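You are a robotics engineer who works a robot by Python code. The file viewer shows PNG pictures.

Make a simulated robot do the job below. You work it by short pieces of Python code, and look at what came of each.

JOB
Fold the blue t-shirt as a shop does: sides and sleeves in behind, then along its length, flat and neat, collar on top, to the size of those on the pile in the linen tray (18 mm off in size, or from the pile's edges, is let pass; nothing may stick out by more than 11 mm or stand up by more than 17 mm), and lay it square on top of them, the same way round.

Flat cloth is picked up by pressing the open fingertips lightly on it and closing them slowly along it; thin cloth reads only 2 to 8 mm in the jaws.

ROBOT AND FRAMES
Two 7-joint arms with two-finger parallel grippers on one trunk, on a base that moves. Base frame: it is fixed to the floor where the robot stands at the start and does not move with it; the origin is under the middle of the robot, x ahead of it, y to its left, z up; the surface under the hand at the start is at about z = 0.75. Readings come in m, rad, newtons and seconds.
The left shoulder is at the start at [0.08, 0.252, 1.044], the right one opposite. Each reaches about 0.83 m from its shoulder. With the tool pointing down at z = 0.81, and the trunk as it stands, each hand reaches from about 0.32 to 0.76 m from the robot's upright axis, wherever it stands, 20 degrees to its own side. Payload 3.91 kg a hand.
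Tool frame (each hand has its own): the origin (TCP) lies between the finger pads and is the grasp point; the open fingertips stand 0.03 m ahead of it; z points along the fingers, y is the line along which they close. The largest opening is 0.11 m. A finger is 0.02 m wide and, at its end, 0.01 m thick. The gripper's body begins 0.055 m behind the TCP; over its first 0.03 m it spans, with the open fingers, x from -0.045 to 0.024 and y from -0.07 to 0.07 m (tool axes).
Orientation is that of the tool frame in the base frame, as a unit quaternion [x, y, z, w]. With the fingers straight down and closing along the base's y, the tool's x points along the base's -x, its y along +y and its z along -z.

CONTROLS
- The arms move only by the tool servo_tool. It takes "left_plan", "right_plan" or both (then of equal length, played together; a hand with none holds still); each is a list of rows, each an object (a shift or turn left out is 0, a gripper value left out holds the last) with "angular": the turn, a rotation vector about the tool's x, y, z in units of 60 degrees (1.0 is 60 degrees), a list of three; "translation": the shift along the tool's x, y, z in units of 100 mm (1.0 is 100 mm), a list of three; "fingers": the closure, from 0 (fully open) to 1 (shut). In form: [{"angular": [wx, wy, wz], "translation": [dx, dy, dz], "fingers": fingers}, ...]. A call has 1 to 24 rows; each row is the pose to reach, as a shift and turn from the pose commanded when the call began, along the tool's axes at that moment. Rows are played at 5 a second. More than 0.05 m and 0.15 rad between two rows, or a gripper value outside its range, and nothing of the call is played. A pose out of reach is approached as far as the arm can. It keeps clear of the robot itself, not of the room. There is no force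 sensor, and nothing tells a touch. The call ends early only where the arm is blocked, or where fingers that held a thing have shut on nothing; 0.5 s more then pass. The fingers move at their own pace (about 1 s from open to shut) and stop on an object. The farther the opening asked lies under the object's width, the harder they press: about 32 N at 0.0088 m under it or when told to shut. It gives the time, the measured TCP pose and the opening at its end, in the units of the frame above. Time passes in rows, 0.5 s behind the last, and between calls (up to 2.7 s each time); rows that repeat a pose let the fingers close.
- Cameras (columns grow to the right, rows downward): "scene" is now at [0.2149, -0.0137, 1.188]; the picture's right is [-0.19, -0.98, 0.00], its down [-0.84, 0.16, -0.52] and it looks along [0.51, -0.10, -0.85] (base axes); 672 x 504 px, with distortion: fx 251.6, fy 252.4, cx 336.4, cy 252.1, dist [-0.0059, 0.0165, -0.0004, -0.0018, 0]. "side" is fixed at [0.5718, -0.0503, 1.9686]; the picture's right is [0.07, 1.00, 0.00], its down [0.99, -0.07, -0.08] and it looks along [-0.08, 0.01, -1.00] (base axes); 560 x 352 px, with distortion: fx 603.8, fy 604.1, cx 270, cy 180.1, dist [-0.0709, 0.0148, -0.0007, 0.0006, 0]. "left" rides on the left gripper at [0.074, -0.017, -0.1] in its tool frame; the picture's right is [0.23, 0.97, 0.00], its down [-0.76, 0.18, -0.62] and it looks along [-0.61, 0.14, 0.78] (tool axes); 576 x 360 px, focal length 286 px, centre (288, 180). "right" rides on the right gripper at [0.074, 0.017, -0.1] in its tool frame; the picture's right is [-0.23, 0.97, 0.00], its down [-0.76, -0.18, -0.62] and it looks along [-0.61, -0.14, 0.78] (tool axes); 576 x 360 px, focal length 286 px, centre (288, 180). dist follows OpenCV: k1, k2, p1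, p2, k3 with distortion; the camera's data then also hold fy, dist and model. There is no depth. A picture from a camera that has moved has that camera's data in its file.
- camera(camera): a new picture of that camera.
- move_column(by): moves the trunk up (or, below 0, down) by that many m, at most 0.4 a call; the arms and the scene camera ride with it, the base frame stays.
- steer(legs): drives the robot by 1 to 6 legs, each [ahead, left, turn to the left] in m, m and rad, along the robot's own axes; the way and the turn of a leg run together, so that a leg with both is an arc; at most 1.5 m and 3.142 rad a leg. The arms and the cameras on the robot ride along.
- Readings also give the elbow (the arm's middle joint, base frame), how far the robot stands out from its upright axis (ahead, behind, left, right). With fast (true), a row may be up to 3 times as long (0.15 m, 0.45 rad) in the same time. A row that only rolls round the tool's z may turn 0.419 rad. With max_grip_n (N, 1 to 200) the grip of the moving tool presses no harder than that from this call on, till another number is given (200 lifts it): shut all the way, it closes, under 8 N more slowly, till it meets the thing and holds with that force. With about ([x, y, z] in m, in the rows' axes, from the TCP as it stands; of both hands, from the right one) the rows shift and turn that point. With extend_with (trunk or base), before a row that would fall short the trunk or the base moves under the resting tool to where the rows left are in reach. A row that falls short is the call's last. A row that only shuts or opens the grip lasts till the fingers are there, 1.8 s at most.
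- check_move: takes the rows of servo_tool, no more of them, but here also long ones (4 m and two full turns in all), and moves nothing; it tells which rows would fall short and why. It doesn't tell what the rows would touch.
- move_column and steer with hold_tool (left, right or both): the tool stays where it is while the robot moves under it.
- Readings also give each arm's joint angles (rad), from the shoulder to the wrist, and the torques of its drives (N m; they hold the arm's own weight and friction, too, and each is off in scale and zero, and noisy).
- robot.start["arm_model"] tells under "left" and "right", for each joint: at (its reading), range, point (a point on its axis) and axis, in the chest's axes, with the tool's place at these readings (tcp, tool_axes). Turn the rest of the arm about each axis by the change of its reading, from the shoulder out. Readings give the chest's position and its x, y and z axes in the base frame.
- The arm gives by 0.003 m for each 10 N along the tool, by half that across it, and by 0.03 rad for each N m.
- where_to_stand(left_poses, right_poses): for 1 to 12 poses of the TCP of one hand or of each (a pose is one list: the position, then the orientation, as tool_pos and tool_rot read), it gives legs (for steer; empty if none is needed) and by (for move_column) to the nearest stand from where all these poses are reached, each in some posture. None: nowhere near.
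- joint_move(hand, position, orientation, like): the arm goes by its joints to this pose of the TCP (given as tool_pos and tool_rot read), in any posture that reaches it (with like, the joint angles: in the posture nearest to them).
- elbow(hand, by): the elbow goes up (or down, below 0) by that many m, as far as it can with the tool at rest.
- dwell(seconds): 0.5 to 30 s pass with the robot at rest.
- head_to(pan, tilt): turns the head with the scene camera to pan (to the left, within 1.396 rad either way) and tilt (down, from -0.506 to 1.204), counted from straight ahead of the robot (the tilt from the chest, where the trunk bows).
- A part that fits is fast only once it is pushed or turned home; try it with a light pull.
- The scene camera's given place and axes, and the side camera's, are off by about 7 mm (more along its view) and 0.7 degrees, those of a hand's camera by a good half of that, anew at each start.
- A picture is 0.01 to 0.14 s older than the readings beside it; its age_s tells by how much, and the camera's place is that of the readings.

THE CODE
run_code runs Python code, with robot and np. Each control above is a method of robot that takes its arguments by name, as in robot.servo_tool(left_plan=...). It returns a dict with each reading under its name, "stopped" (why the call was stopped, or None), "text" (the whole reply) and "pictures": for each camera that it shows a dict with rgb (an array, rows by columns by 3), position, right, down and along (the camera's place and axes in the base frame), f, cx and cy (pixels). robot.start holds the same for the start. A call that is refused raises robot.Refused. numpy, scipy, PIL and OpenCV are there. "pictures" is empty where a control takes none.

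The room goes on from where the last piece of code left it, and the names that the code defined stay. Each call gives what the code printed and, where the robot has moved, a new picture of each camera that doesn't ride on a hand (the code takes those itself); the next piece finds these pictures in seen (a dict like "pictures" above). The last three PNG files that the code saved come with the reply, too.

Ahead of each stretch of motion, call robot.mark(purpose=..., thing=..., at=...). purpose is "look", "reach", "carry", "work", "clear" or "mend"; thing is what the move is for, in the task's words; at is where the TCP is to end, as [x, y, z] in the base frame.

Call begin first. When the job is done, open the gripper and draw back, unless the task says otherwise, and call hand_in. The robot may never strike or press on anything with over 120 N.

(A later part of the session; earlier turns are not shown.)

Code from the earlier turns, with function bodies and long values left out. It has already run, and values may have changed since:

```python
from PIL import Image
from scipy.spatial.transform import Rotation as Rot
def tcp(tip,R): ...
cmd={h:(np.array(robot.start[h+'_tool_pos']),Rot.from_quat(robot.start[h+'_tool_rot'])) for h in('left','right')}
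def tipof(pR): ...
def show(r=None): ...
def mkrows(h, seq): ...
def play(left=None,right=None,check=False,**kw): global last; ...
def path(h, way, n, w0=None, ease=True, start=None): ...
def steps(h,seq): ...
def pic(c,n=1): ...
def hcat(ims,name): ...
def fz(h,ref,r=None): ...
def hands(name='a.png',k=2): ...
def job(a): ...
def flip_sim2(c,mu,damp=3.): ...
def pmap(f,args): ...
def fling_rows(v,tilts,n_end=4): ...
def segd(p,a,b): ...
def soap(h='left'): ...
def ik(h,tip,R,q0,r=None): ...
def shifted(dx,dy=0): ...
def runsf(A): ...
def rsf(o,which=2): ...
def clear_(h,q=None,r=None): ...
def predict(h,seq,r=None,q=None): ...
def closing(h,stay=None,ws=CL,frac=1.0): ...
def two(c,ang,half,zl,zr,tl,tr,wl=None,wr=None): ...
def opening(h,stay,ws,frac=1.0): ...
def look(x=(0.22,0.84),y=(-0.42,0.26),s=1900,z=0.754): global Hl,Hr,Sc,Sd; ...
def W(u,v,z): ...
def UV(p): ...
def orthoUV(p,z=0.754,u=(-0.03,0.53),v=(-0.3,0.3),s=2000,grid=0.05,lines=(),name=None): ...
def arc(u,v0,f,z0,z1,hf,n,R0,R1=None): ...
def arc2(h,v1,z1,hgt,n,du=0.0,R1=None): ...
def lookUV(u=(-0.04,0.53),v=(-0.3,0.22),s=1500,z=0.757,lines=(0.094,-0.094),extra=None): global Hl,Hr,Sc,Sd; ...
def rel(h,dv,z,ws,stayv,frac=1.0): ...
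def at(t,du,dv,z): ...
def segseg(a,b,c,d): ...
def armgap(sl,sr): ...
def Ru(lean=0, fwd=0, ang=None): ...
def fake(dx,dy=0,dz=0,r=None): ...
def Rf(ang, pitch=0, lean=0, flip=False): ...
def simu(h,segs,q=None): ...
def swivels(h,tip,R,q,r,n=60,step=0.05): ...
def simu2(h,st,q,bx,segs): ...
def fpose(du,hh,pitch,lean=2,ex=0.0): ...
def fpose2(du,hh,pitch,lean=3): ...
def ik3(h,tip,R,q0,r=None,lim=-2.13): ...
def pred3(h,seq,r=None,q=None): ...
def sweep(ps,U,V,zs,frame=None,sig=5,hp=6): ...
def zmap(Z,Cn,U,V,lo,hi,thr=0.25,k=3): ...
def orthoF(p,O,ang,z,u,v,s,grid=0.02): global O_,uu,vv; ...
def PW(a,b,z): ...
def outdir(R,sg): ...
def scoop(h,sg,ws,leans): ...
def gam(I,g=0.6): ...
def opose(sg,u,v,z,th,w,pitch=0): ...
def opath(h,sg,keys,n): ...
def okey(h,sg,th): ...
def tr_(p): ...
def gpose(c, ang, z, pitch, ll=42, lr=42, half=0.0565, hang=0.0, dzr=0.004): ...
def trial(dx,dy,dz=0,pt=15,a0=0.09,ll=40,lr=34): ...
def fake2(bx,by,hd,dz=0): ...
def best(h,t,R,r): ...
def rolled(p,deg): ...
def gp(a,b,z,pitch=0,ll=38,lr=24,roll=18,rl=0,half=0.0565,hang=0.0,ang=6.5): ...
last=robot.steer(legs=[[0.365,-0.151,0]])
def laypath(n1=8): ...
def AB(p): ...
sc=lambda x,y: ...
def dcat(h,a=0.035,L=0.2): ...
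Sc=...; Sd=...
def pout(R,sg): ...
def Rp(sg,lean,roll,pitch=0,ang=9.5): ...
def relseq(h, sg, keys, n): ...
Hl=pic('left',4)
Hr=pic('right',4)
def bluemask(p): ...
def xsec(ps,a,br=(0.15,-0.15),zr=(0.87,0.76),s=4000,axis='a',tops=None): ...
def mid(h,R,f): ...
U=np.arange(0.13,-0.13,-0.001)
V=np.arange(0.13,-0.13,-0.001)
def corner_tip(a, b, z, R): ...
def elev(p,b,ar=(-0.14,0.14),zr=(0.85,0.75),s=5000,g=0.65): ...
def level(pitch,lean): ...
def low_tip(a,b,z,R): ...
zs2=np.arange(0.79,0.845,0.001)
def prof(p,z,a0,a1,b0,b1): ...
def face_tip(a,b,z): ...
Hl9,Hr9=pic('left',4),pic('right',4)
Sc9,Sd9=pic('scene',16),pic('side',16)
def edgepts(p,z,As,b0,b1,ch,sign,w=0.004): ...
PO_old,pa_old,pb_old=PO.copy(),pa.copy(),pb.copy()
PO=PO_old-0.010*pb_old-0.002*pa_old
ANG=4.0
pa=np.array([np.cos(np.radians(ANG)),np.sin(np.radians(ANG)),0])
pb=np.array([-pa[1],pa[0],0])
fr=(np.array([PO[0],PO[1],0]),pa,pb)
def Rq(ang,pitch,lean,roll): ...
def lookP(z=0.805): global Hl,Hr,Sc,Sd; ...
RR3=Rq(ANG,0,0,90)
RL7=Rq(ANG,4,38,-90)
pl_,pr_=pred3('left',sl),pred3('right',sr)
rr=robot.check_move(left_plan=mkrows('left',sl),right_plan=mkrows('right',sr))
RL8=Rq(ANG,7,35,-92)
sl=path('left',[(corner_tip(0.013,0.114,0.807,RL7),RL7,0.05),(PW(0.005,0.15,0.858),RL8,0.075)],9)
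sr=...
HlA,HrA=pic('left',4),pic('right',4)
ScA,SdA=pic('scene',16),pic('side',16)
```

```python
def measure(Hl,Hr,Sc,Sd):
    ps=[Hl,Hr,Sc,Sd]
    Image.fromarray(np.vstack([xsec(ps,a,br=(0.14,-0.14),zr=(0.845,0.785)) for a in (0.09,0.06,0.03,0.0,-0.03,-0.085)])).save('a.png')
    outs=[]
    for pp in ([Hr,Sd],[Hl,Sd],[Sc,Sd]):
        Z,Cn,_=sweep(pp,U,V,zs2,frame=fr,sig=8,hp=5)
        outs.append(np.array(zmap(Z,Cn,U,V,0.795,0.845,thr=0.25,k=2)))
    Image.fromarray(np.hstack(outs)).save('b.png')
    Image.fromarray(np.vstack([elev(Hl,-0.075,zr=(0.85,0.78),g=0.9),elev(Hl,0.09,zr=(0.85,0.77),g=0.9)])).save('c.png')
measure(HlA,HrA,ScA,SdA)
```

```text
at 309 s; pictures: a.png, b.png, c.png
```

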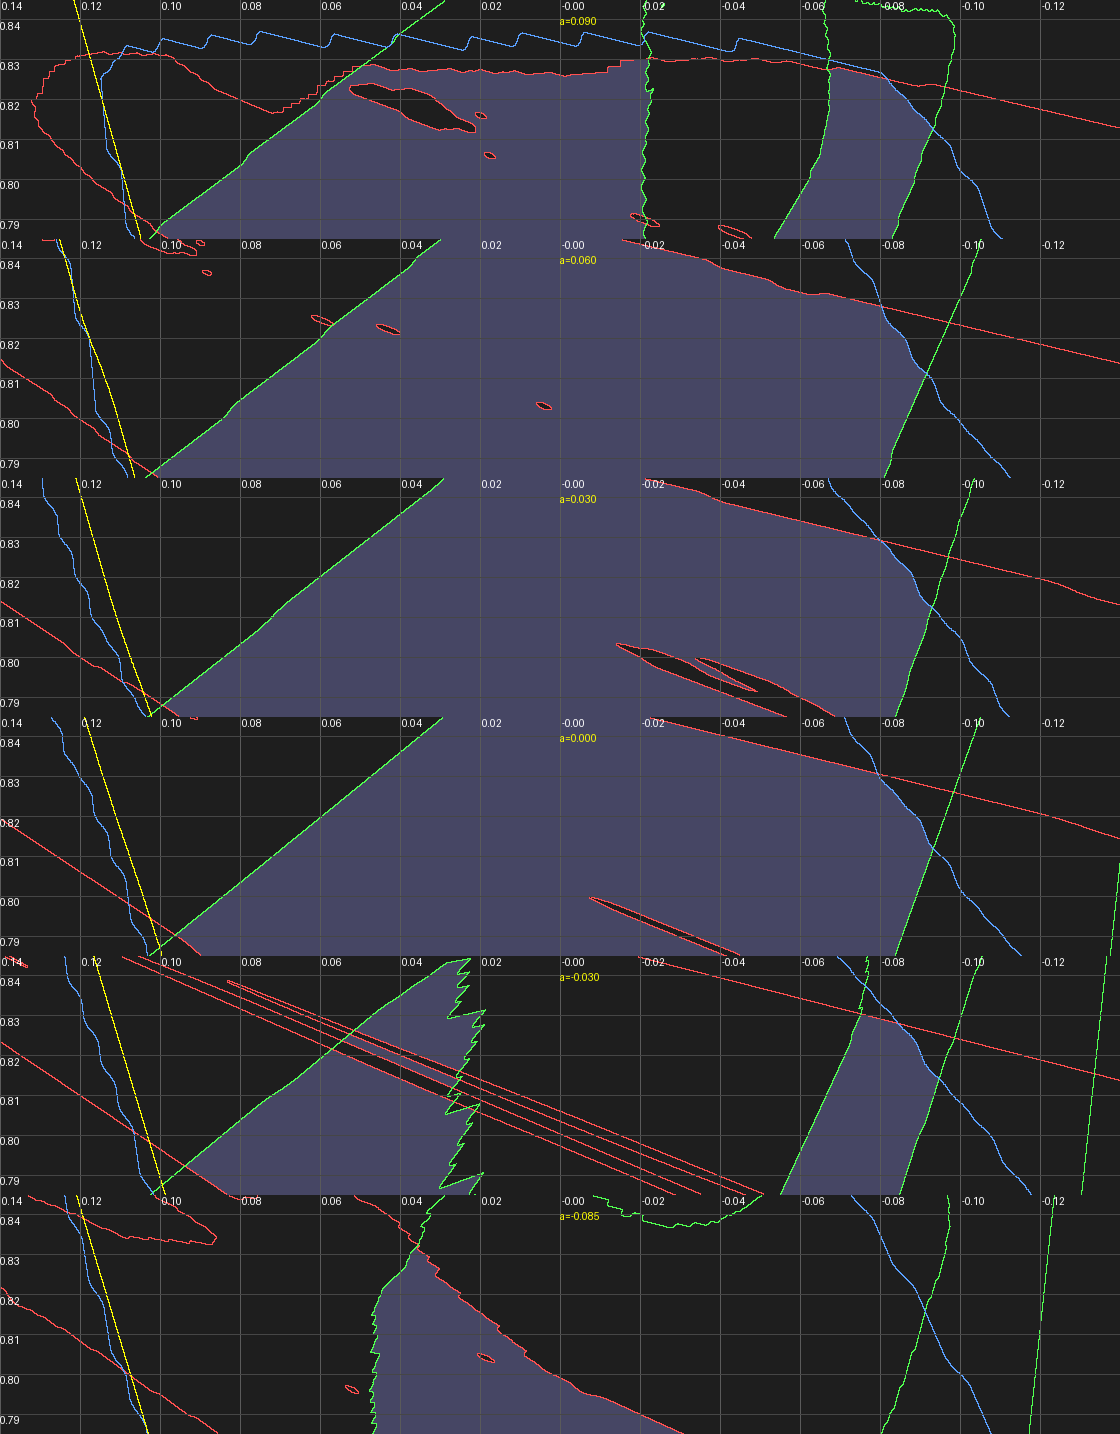

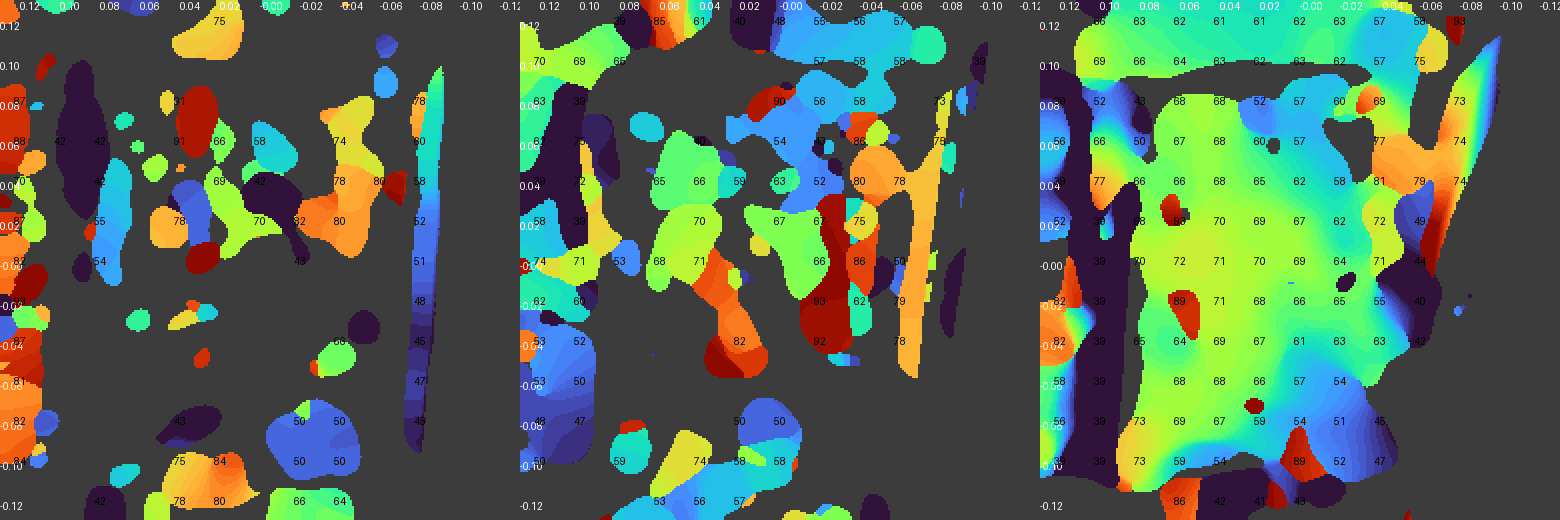

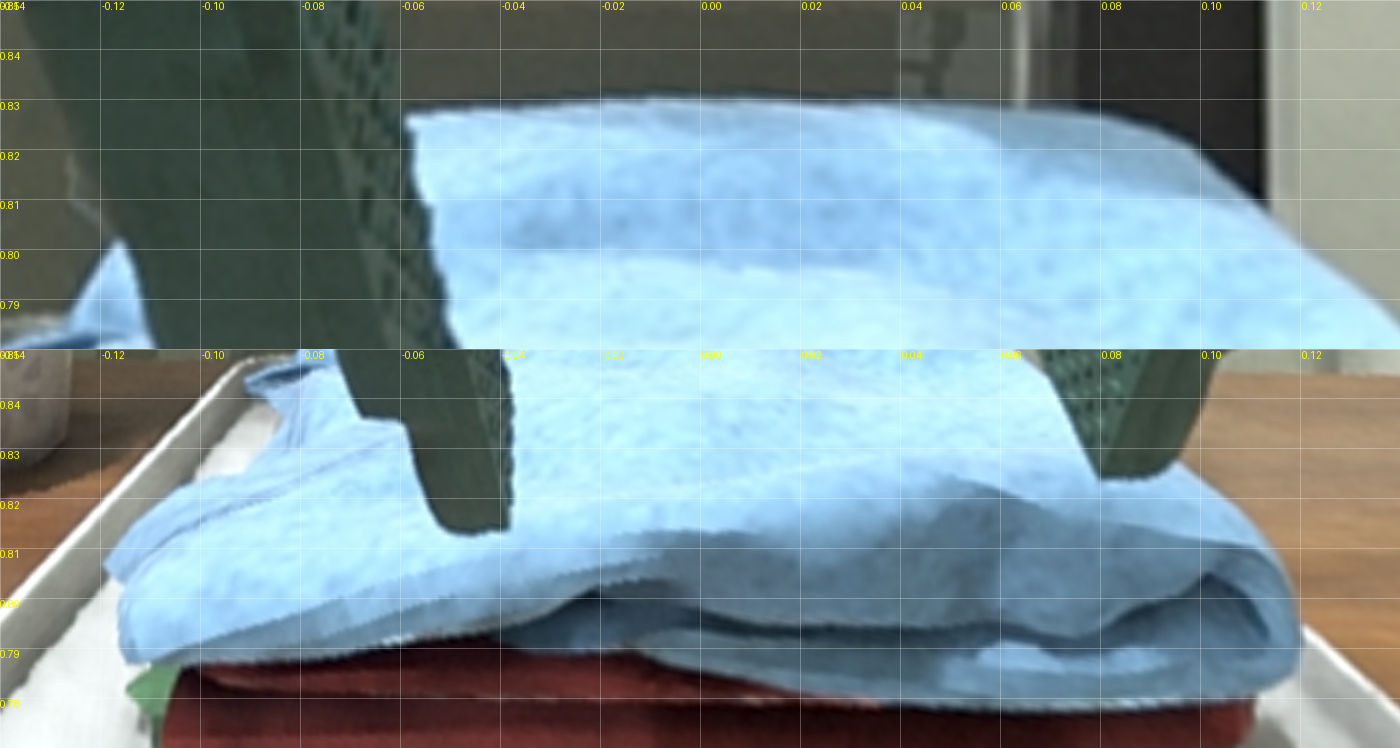

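```python
def level(pitch,lean):
    best=min(np.arange(-135,-60,0.5),key=lambda r:abs(Rq(ANG,pitch,lean,r).apply([0,1,0])[2]));return Rq(ANG,pitch,lean,best),best
for pitch,lean in ((12,35),(15,35),(18,33),(20,35)):
    R,ro=level(pitch,lean)
    s=path('left',[(low_tip(0.028,0.082,0.842,R),R,0.042),(low_tip(0.028,0.076,0.803,R),R,0.042)],12)
    print(pitch,lean,ro,pred3('left',s)[1:],(np.array([pa,pb,[0,0,1]])@R.as_matrix())[:,1].round(2))
```

```text
12 35 -110.5 (array([ 0.397, -0.108,  1.094]), array([ 1.38, -0.4 , -1.53,  0.11,  1.73, -0.7 , -0.81]), np.float64(0.0715)) [ 0.96  0.29 -0.  ]
15 35 -115.0 (array([ 0.396, -0.108,  1.092]), array([ 1.38, -0.4 , -1.59,  0.27,  1.65, -0.63, -0.6 ]), np.float64(0.0512)) [0.94 0.35 0.  ]
18 33 -121.0 (array([ 0.397, -0.108,  1.093]), array([ 1.39, -0.4 , -1.67,  0.37,  1.54, -0.6 , -0.33]), np.float64(0.0213)) [ 0.9   0.43 -0.  ]
20 35 -122.5 (array([ 0.402, -0.096,  1.09 ]), array([ 1.4 , -0.36, -1.71,  0.5 ,  1.49, -0.54, -0.22]), np.float64(0.0001)) [ 0.9   0.44 -0.  ]
at 309 s; pictures: none, as the robot has not moved
```

```python
RL9,ro=level(21,35);ref=last
sl=path('left',[(low_tip(0.024,0.086,0.844,RL9),RL9,0.038),(low_tip(0.026,0.077,0.8025,RL9),RL9,0.038)],11)
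sr=path('right',[(PW(0.02,-0.066,0.846),RR3,0.055),(PW(0.02,-0.064,0.8055),RR3,0.055)],11)
pl_,pr_=pred3('left',sl),pred3('right',sr);print(steps('left',sl),pl_,pr_,armgap(sl,sr).min())
rr=robot.check_move(left_plan=mkrows('left',sl),right_plan=mkrows('right',sr));print(rr['text'])
if 'every row' in rr['text'] and pl_[3]<0.002 and min(pr_[0])>0.11:
    robot.mark(purpose='work',thing='press the sides of the blue t-shirt flat',at=[float(x) for x in tcp(sr[-1][0],RR3)])
    r=play(sl,sr);show();print('F',fz('left',ref),fz('right',ref));lookP(0.812)
```

```text
(np.float64(0.018), 0.069) ([0.248, 0.245, 0.242, 0.24, 0.238, 0.238, 0.238, 0.239, 0.237, 0.235, 0.235], array([ 0.406, -0.088,  1.09 ]), array([ 1.4 , -0.33, -1.73,  0.56,  1.43, -0.52, -0.11]), np.float64(0.0001)) ([0.17, 0.167, 0.164, 0.16, 0.157, 0.154, 0.15, 0.146, 0.143, 0.14, 0.138], array([ 0.369, -0.634,  1.072]), array([ 1.22,  0.64, -1.01,  1.08,  1.07, -1.47, -1.32]), np.float64(0.0001)) 0.152
left hand would fall short: row 11 (row 11: the arm would meet the robot's body; short by 0.003 m and 0.0 rad; the last pose is in reach with the trunk moved by -0.05 m; with extend_with the robot looks for a place from which the rows are in reach)
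at 309 s; pictures: scene, side
```

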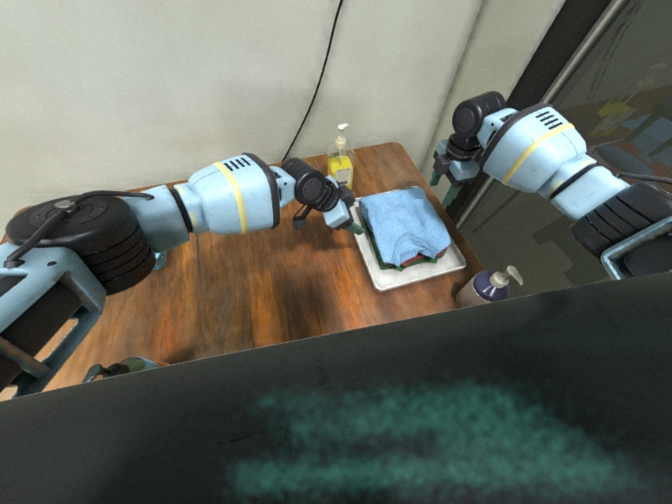

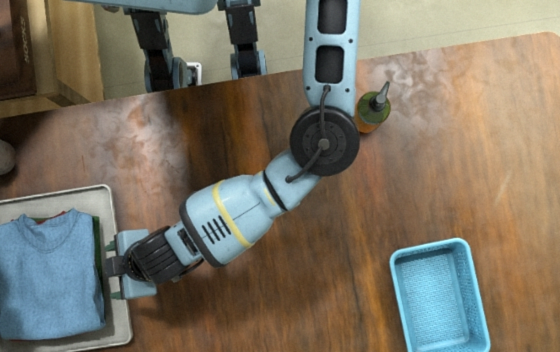

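```python
RL9,ro=level(23,39);ref=last
sl=path('left',[(low_tip(0.022,0.088,0.844,RL9),RL9,0.038),(low_tip(0.024,0.079,0.8025,RL9),RL9,0.038)],11)
sr=path('right',[(PW(0.02,-0.066,0.846),RR3,0.055),(PW(0.02,-0.064,0.8055),RR3,0.055)],11)
pl_,pr_=pred3('left',sl),pred3('right',sr);print(steps('left',sl),pl_,pr_,armgap(sl,sr).min())
rr=robot.check_move(left_plan=mkrows('left',sl),right_plan=mkrows('right',sr));print(rr['text'])
if 'every row' in rr['text'] and pl_[3]<0.002 and min(pr_[0])>0.11:
    robot.mark(purpose='work',thing='press the sides of the blue t-shirt flat',at=[float(x) for x in tcp(sr[-1][0],RR3)])
    r=play(sl,sr);show();print('F',fz('left',ref),fz('right',ref));lookP(0.812)
```

```text
(np.float64(0.018), 0.068) ([0.249, 0.246, 0.244, 0.242, 0.241, 0.241, 0.241, 0.242, 0.24, 0.238, 0.238], array([ 0.413, -0.065,  1.083]), array([ 1.39, -0.26, -1.74,  0.67,  1.38, -0.43, -0.07]), np.float64(0.0001)) ([0.17, 0.167, 0.164, 0.16, 0.157, 0.154, 0.15, 0.146, 0.143, 0.14, 0.138], array([ 0.369, -0.634,  1.072]), array([ 1.22,  0.64, -1.01,  1.08,  1.07, -1.47, -1.32]), np.float64(0.0001)) 0.156
every row is in reach
t 312.3 stopped None base [0.0991, -0.2014, -0.001]
left tip [ 0.6606 -0.4256  0.8107] err mm [-2.3  0.4  1.3] rot [-0.     0.002 -0.006] w 0.0384 elb [0.414, -0.0619, 1.0821] q [1.39, -0.25, -1.73, 0.7, 1.36, -0.44, -0.06] tq [23.63, -7.5, 2.55, 0.76, 0.03, 0.46, -0.1]
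right tip [ 0.6658 -0.5624  0.8079] err mm [0.2 0.2 2.4] rot [-0.001 -0.001 -0.005] w 0.0528 elb [0.369, -0.6339, 1.071] q [1.22, 0.64, -1.0, 1.09, 1.06, -1.48, -1.31] tq [16.62, 3.49, 4.43, 1.07, 0.1, -0.08, 0.22]
F 0.009572894865045957 4.413410833638858
at 312 s; pictures: scene, side, c.png, b.png, a.png
```

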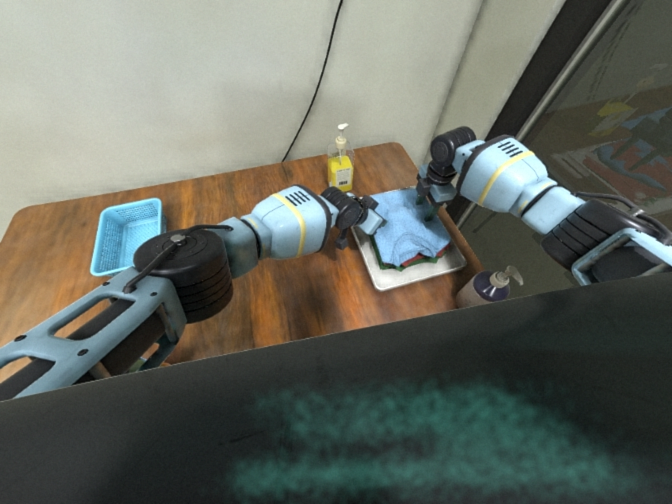

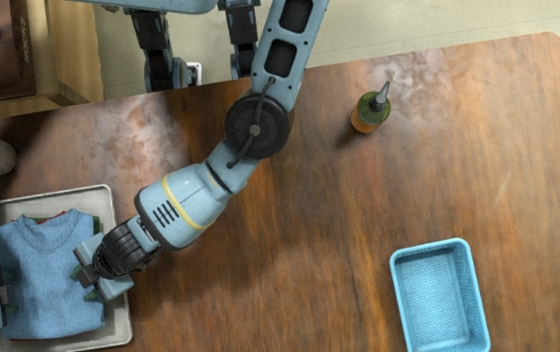

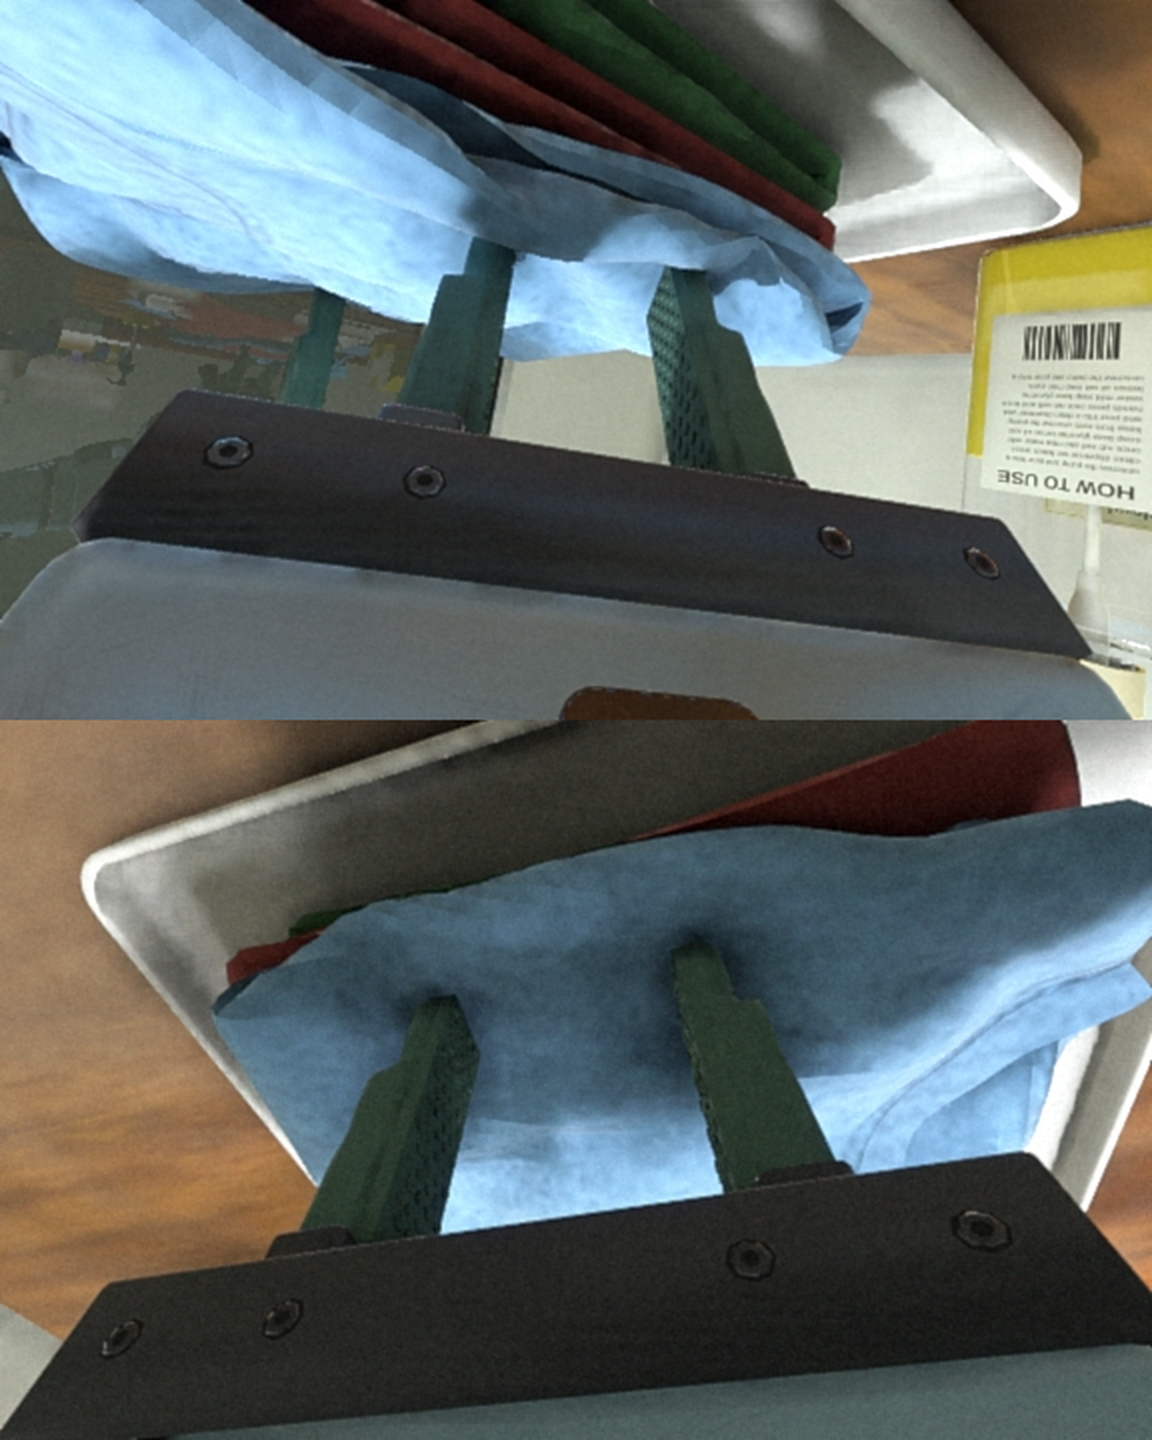

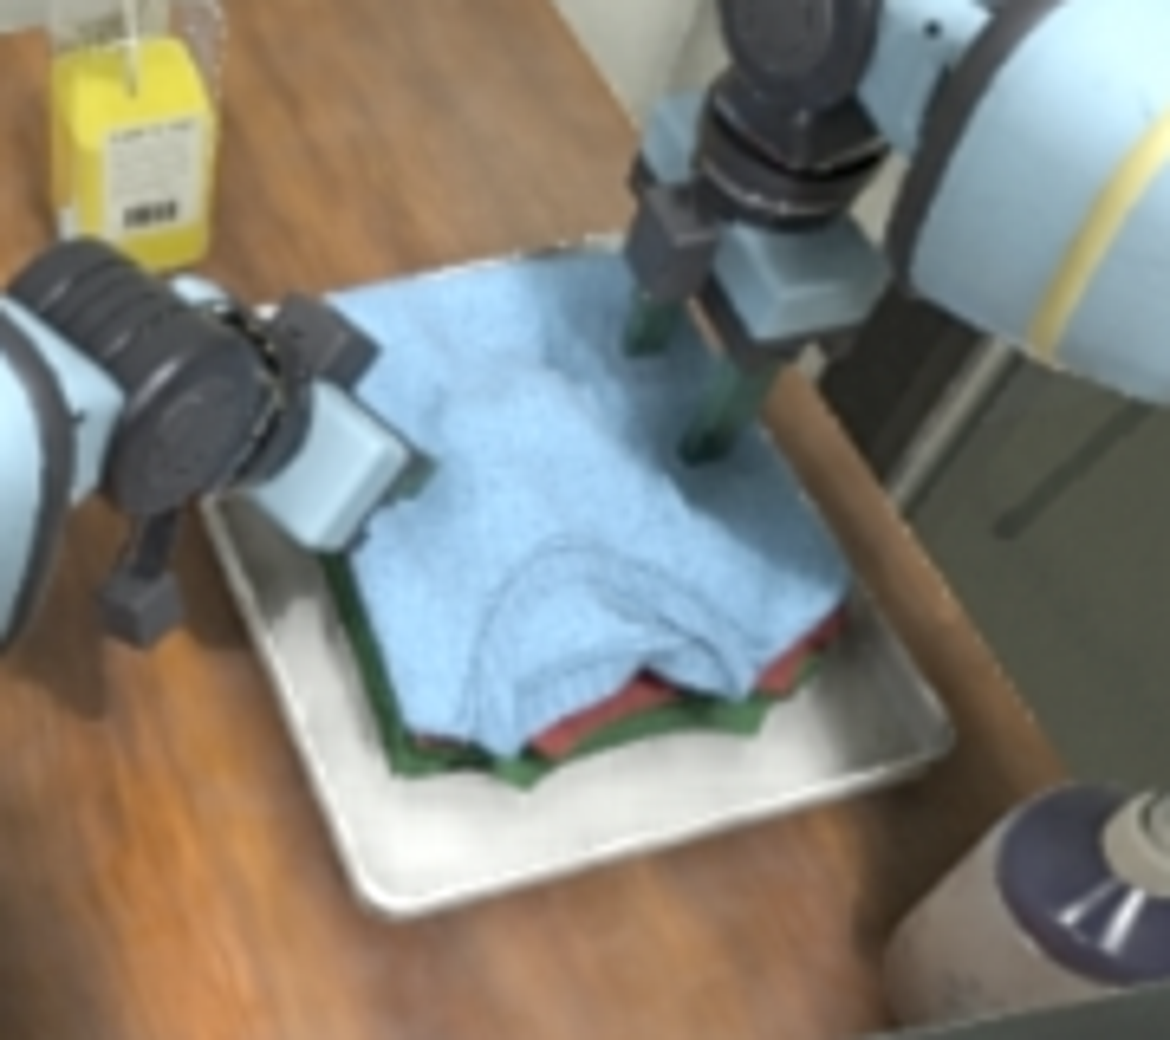

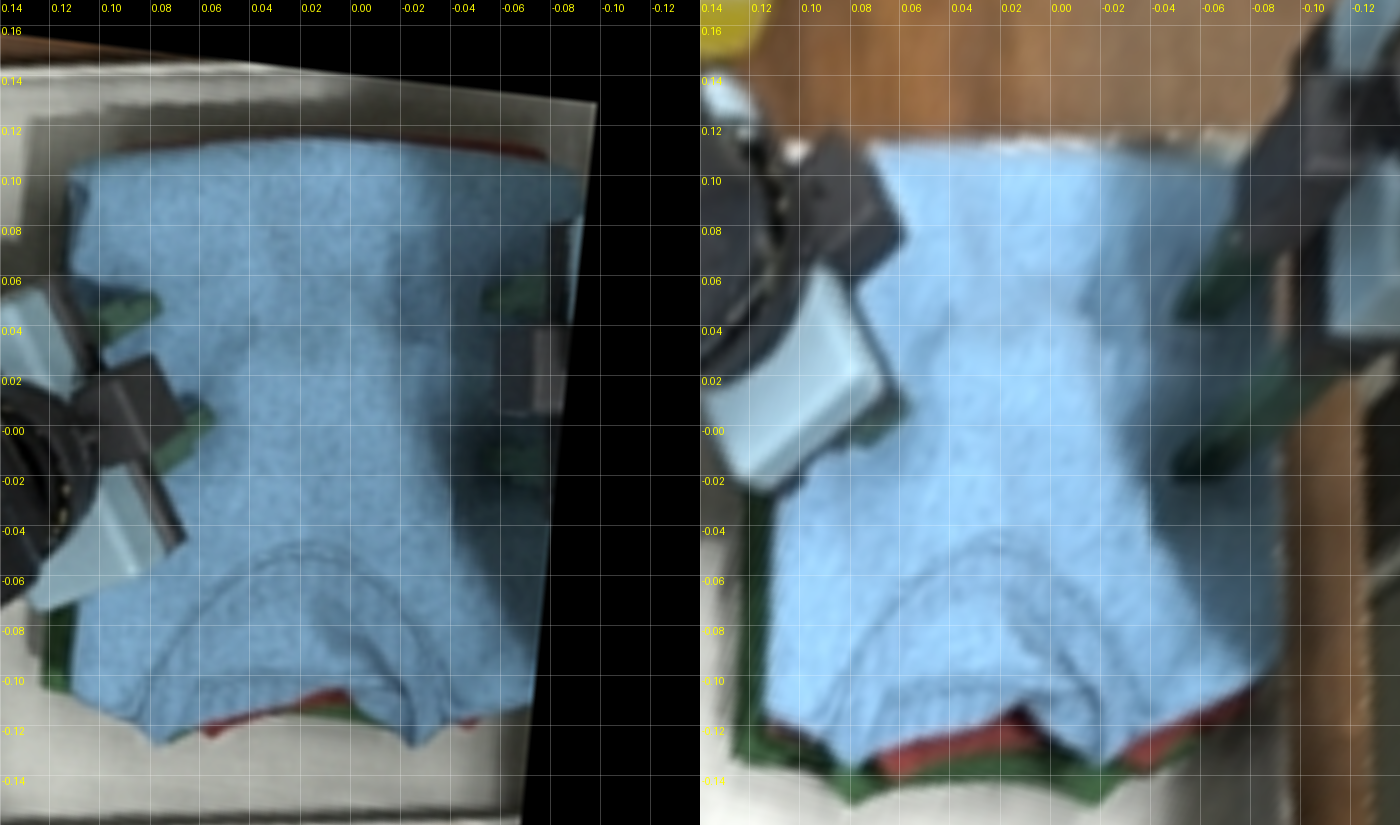

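```python
tl,tr=tipof(cmd['left']),tipof(cmd['right'])
RLa=Rq(ANG,12,34,-97)
sl=path('left',[(tl+[0,0,0.03]+0.004*pb,RL9,0.039),(PW(-0.005,0.19,0.88),RLa,0.109)],11)
sr=path('right',[(tr+[0,0,0.034],RR3,0.054),(PW(0.0,-0.085,0.925),RR3,0.109)],11)
print(pred3('left',sl),pred3('right',sr))
robot.mark(purpose='clear',thing='folded blue t-shirt',at=[float(x) for x in tcp(sr[-1][0],RR3)])
r=play(sl,sr);show();lookP(0.812)
HlB,HrB=pic('left',4),pic('right',4);ScB,SdB=pic('scene',16),pic('side',16)
```

```text
([0.238, 0.238, 0.238, 0.239, 0.24, 0.241, 0.246, 0.253, 0.257, 0.255, 0.254], array([0.457, 0.079, 1.15 ]), array([ 1.64,  0.17, -1.79,  1.38,  1.36, -0.66, -0.16]), np.float64(0.0)) ([0.14, 0.145, 0.15, 0.155, 0.16, 0.166, 0.172, 0.178, 0.183, 0.187, 0.19], array([ 0.354, -0.678,  1.114]), array([ 1.31,  0.81, -0.93,  1.35,  1.17, -1.71, -1.24]), np.float64(0.0002))
t 315.0 stopped None base [0.0991, -0.2014, -0.001]
left tip [ 0.6209 -0.3108  0.8805] err mm [-2.   0.2  0.5] rot [-0.     0.002 -0.002] w 0.1088 elb [0.4589, 0.079, 1.155] q [1.66, 0.18, -1.82, 1.4, 1.38, -0.64, -0.15] tq [24.46, -2.86, 5.07, -0.8, 0.22, 0.47, -0.12]
right tip [ 0.6468 -0.5848  0.9256] err mm [-0.4  0.2  0.6] rot [-0.001 -0.004 -0.003] w 0.1094 elb [0.3542, -0.6801, 1.1162] q [1.32, 0.82, -0.95, 1.36, 1.18, -1.7, -1.23] tq [18.37, 4.14, 6.39, 0.93, 0.09, -0.16, 0.11]
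at 315 s; pictures: scene, side, c.png, b.png, a.png
```

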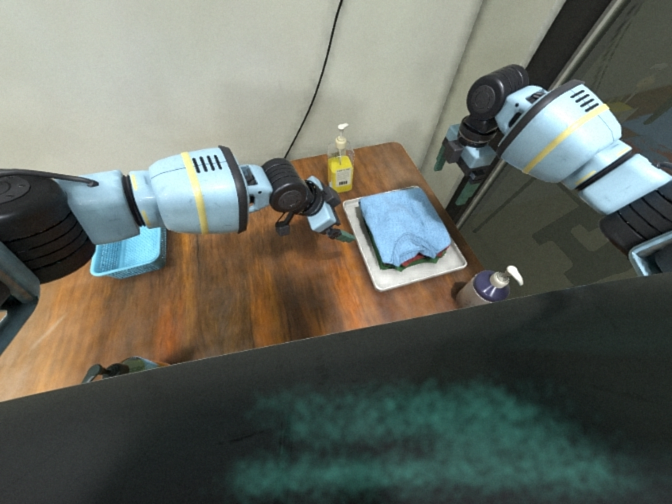

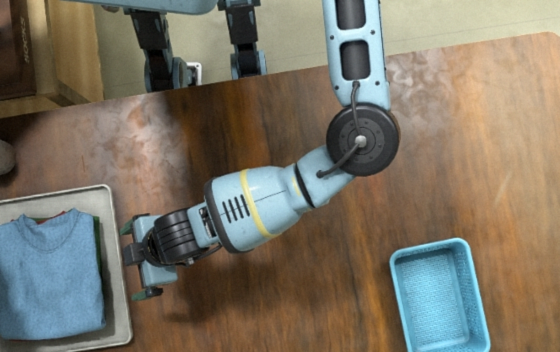

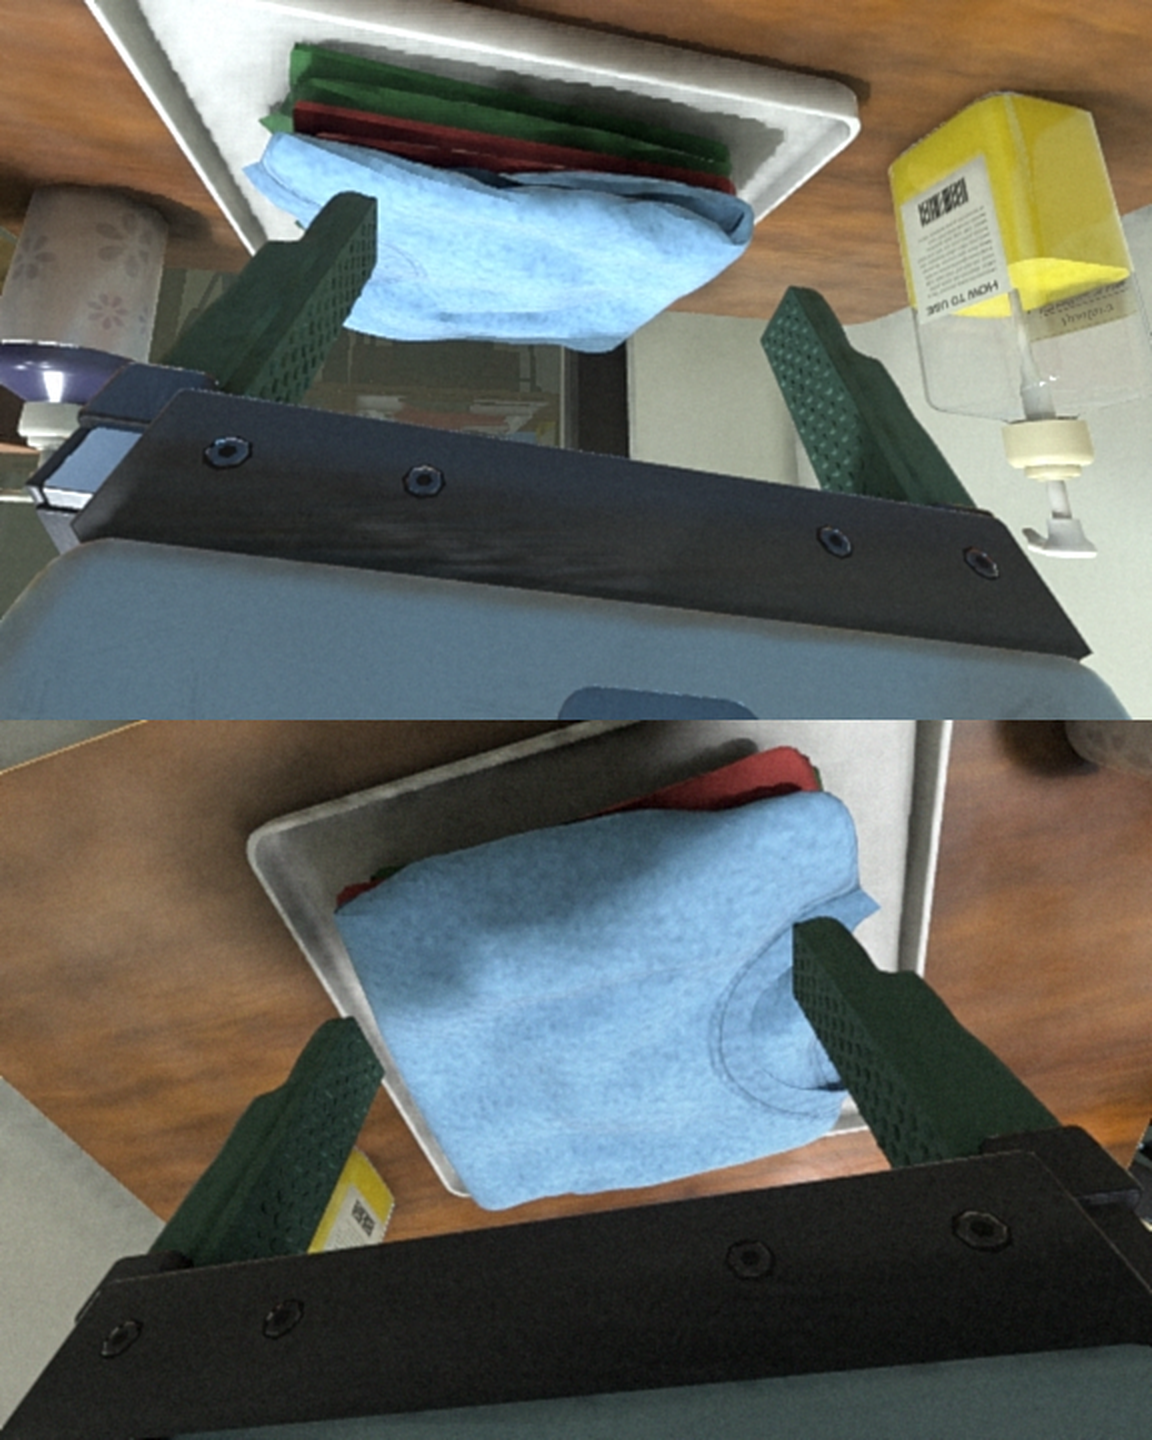

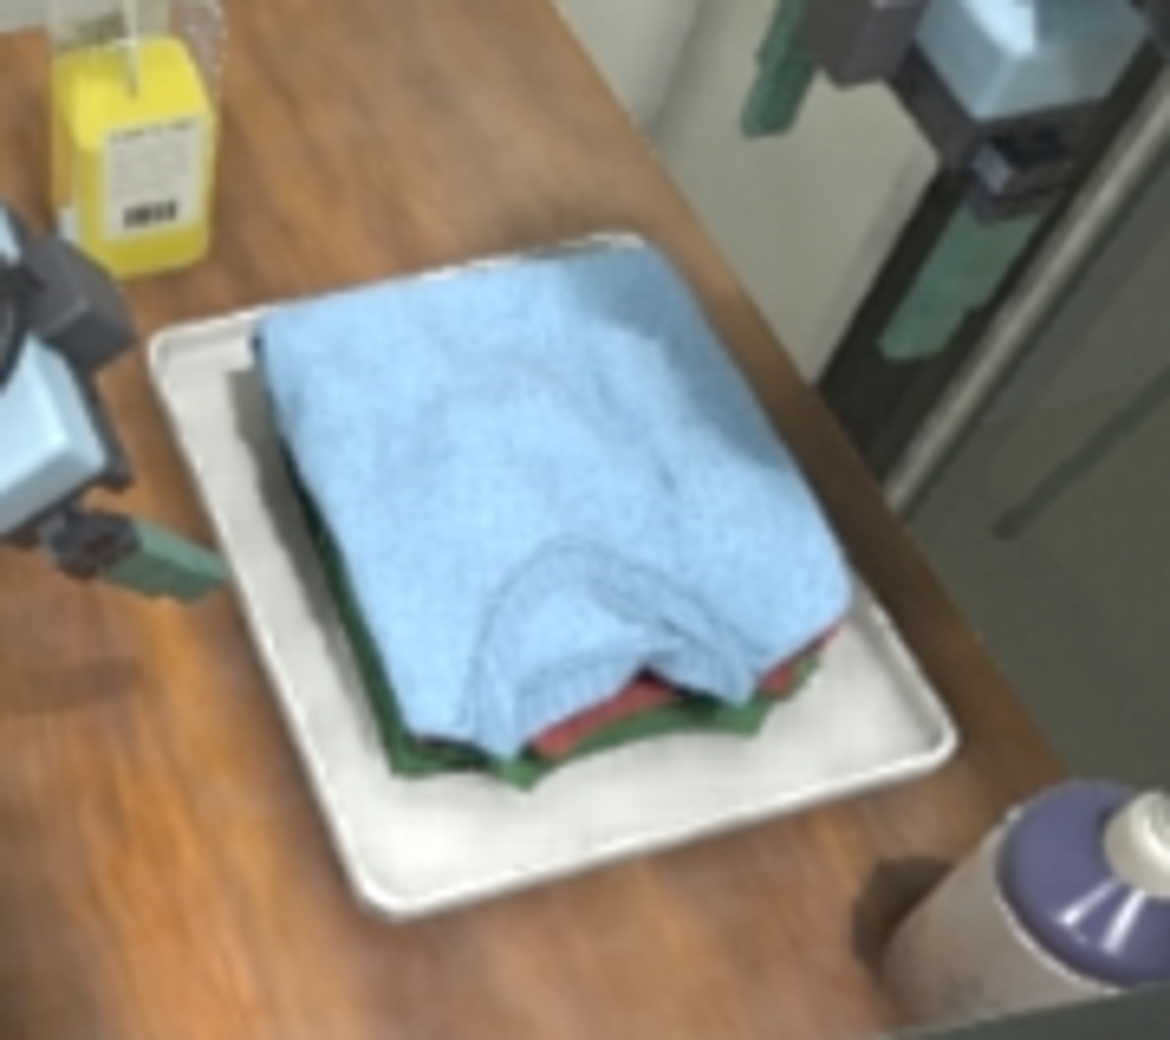

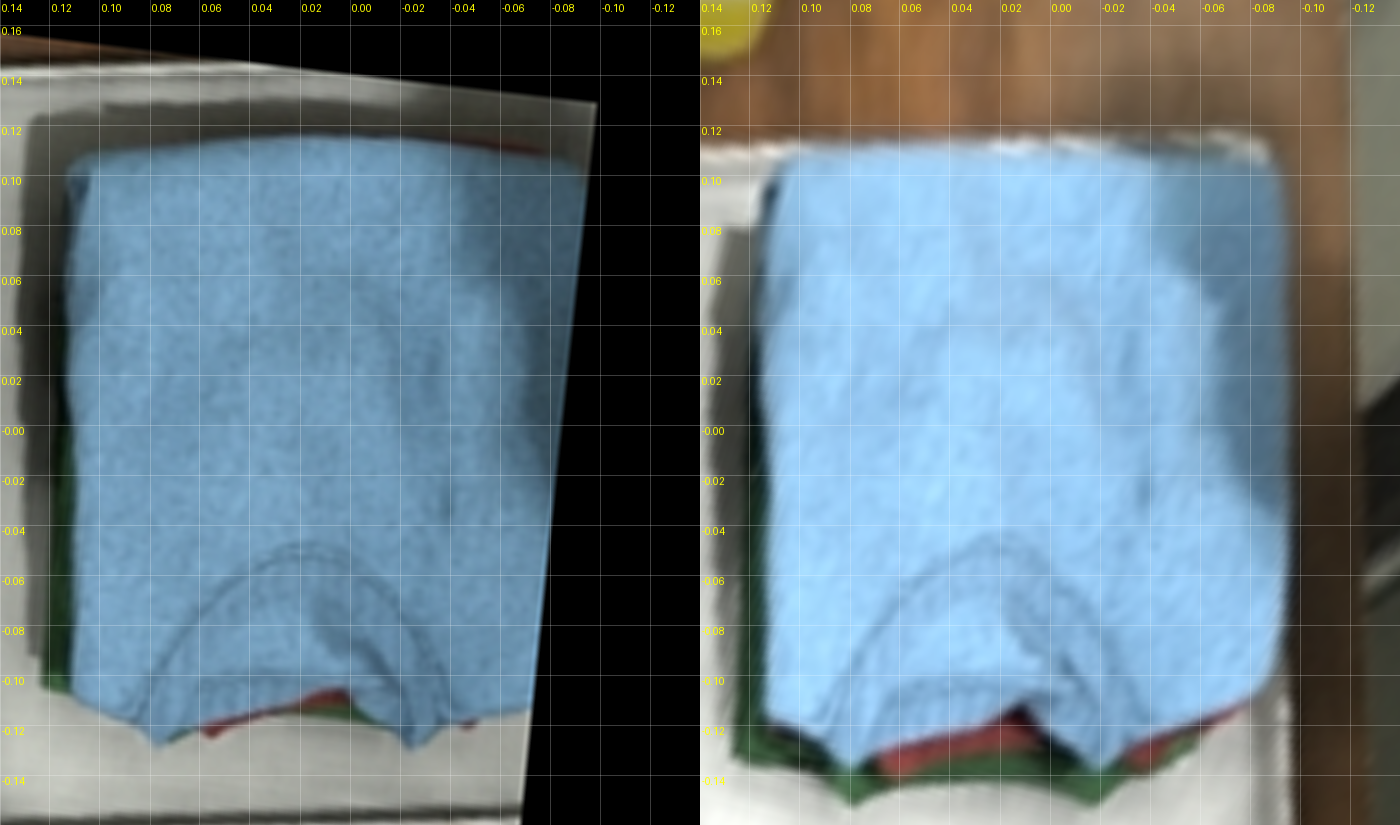

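```python
measure(HlB,HrB,ScB,SdB)
```

```text
at 315 s; pictures: a.png, b.png, c.png
```

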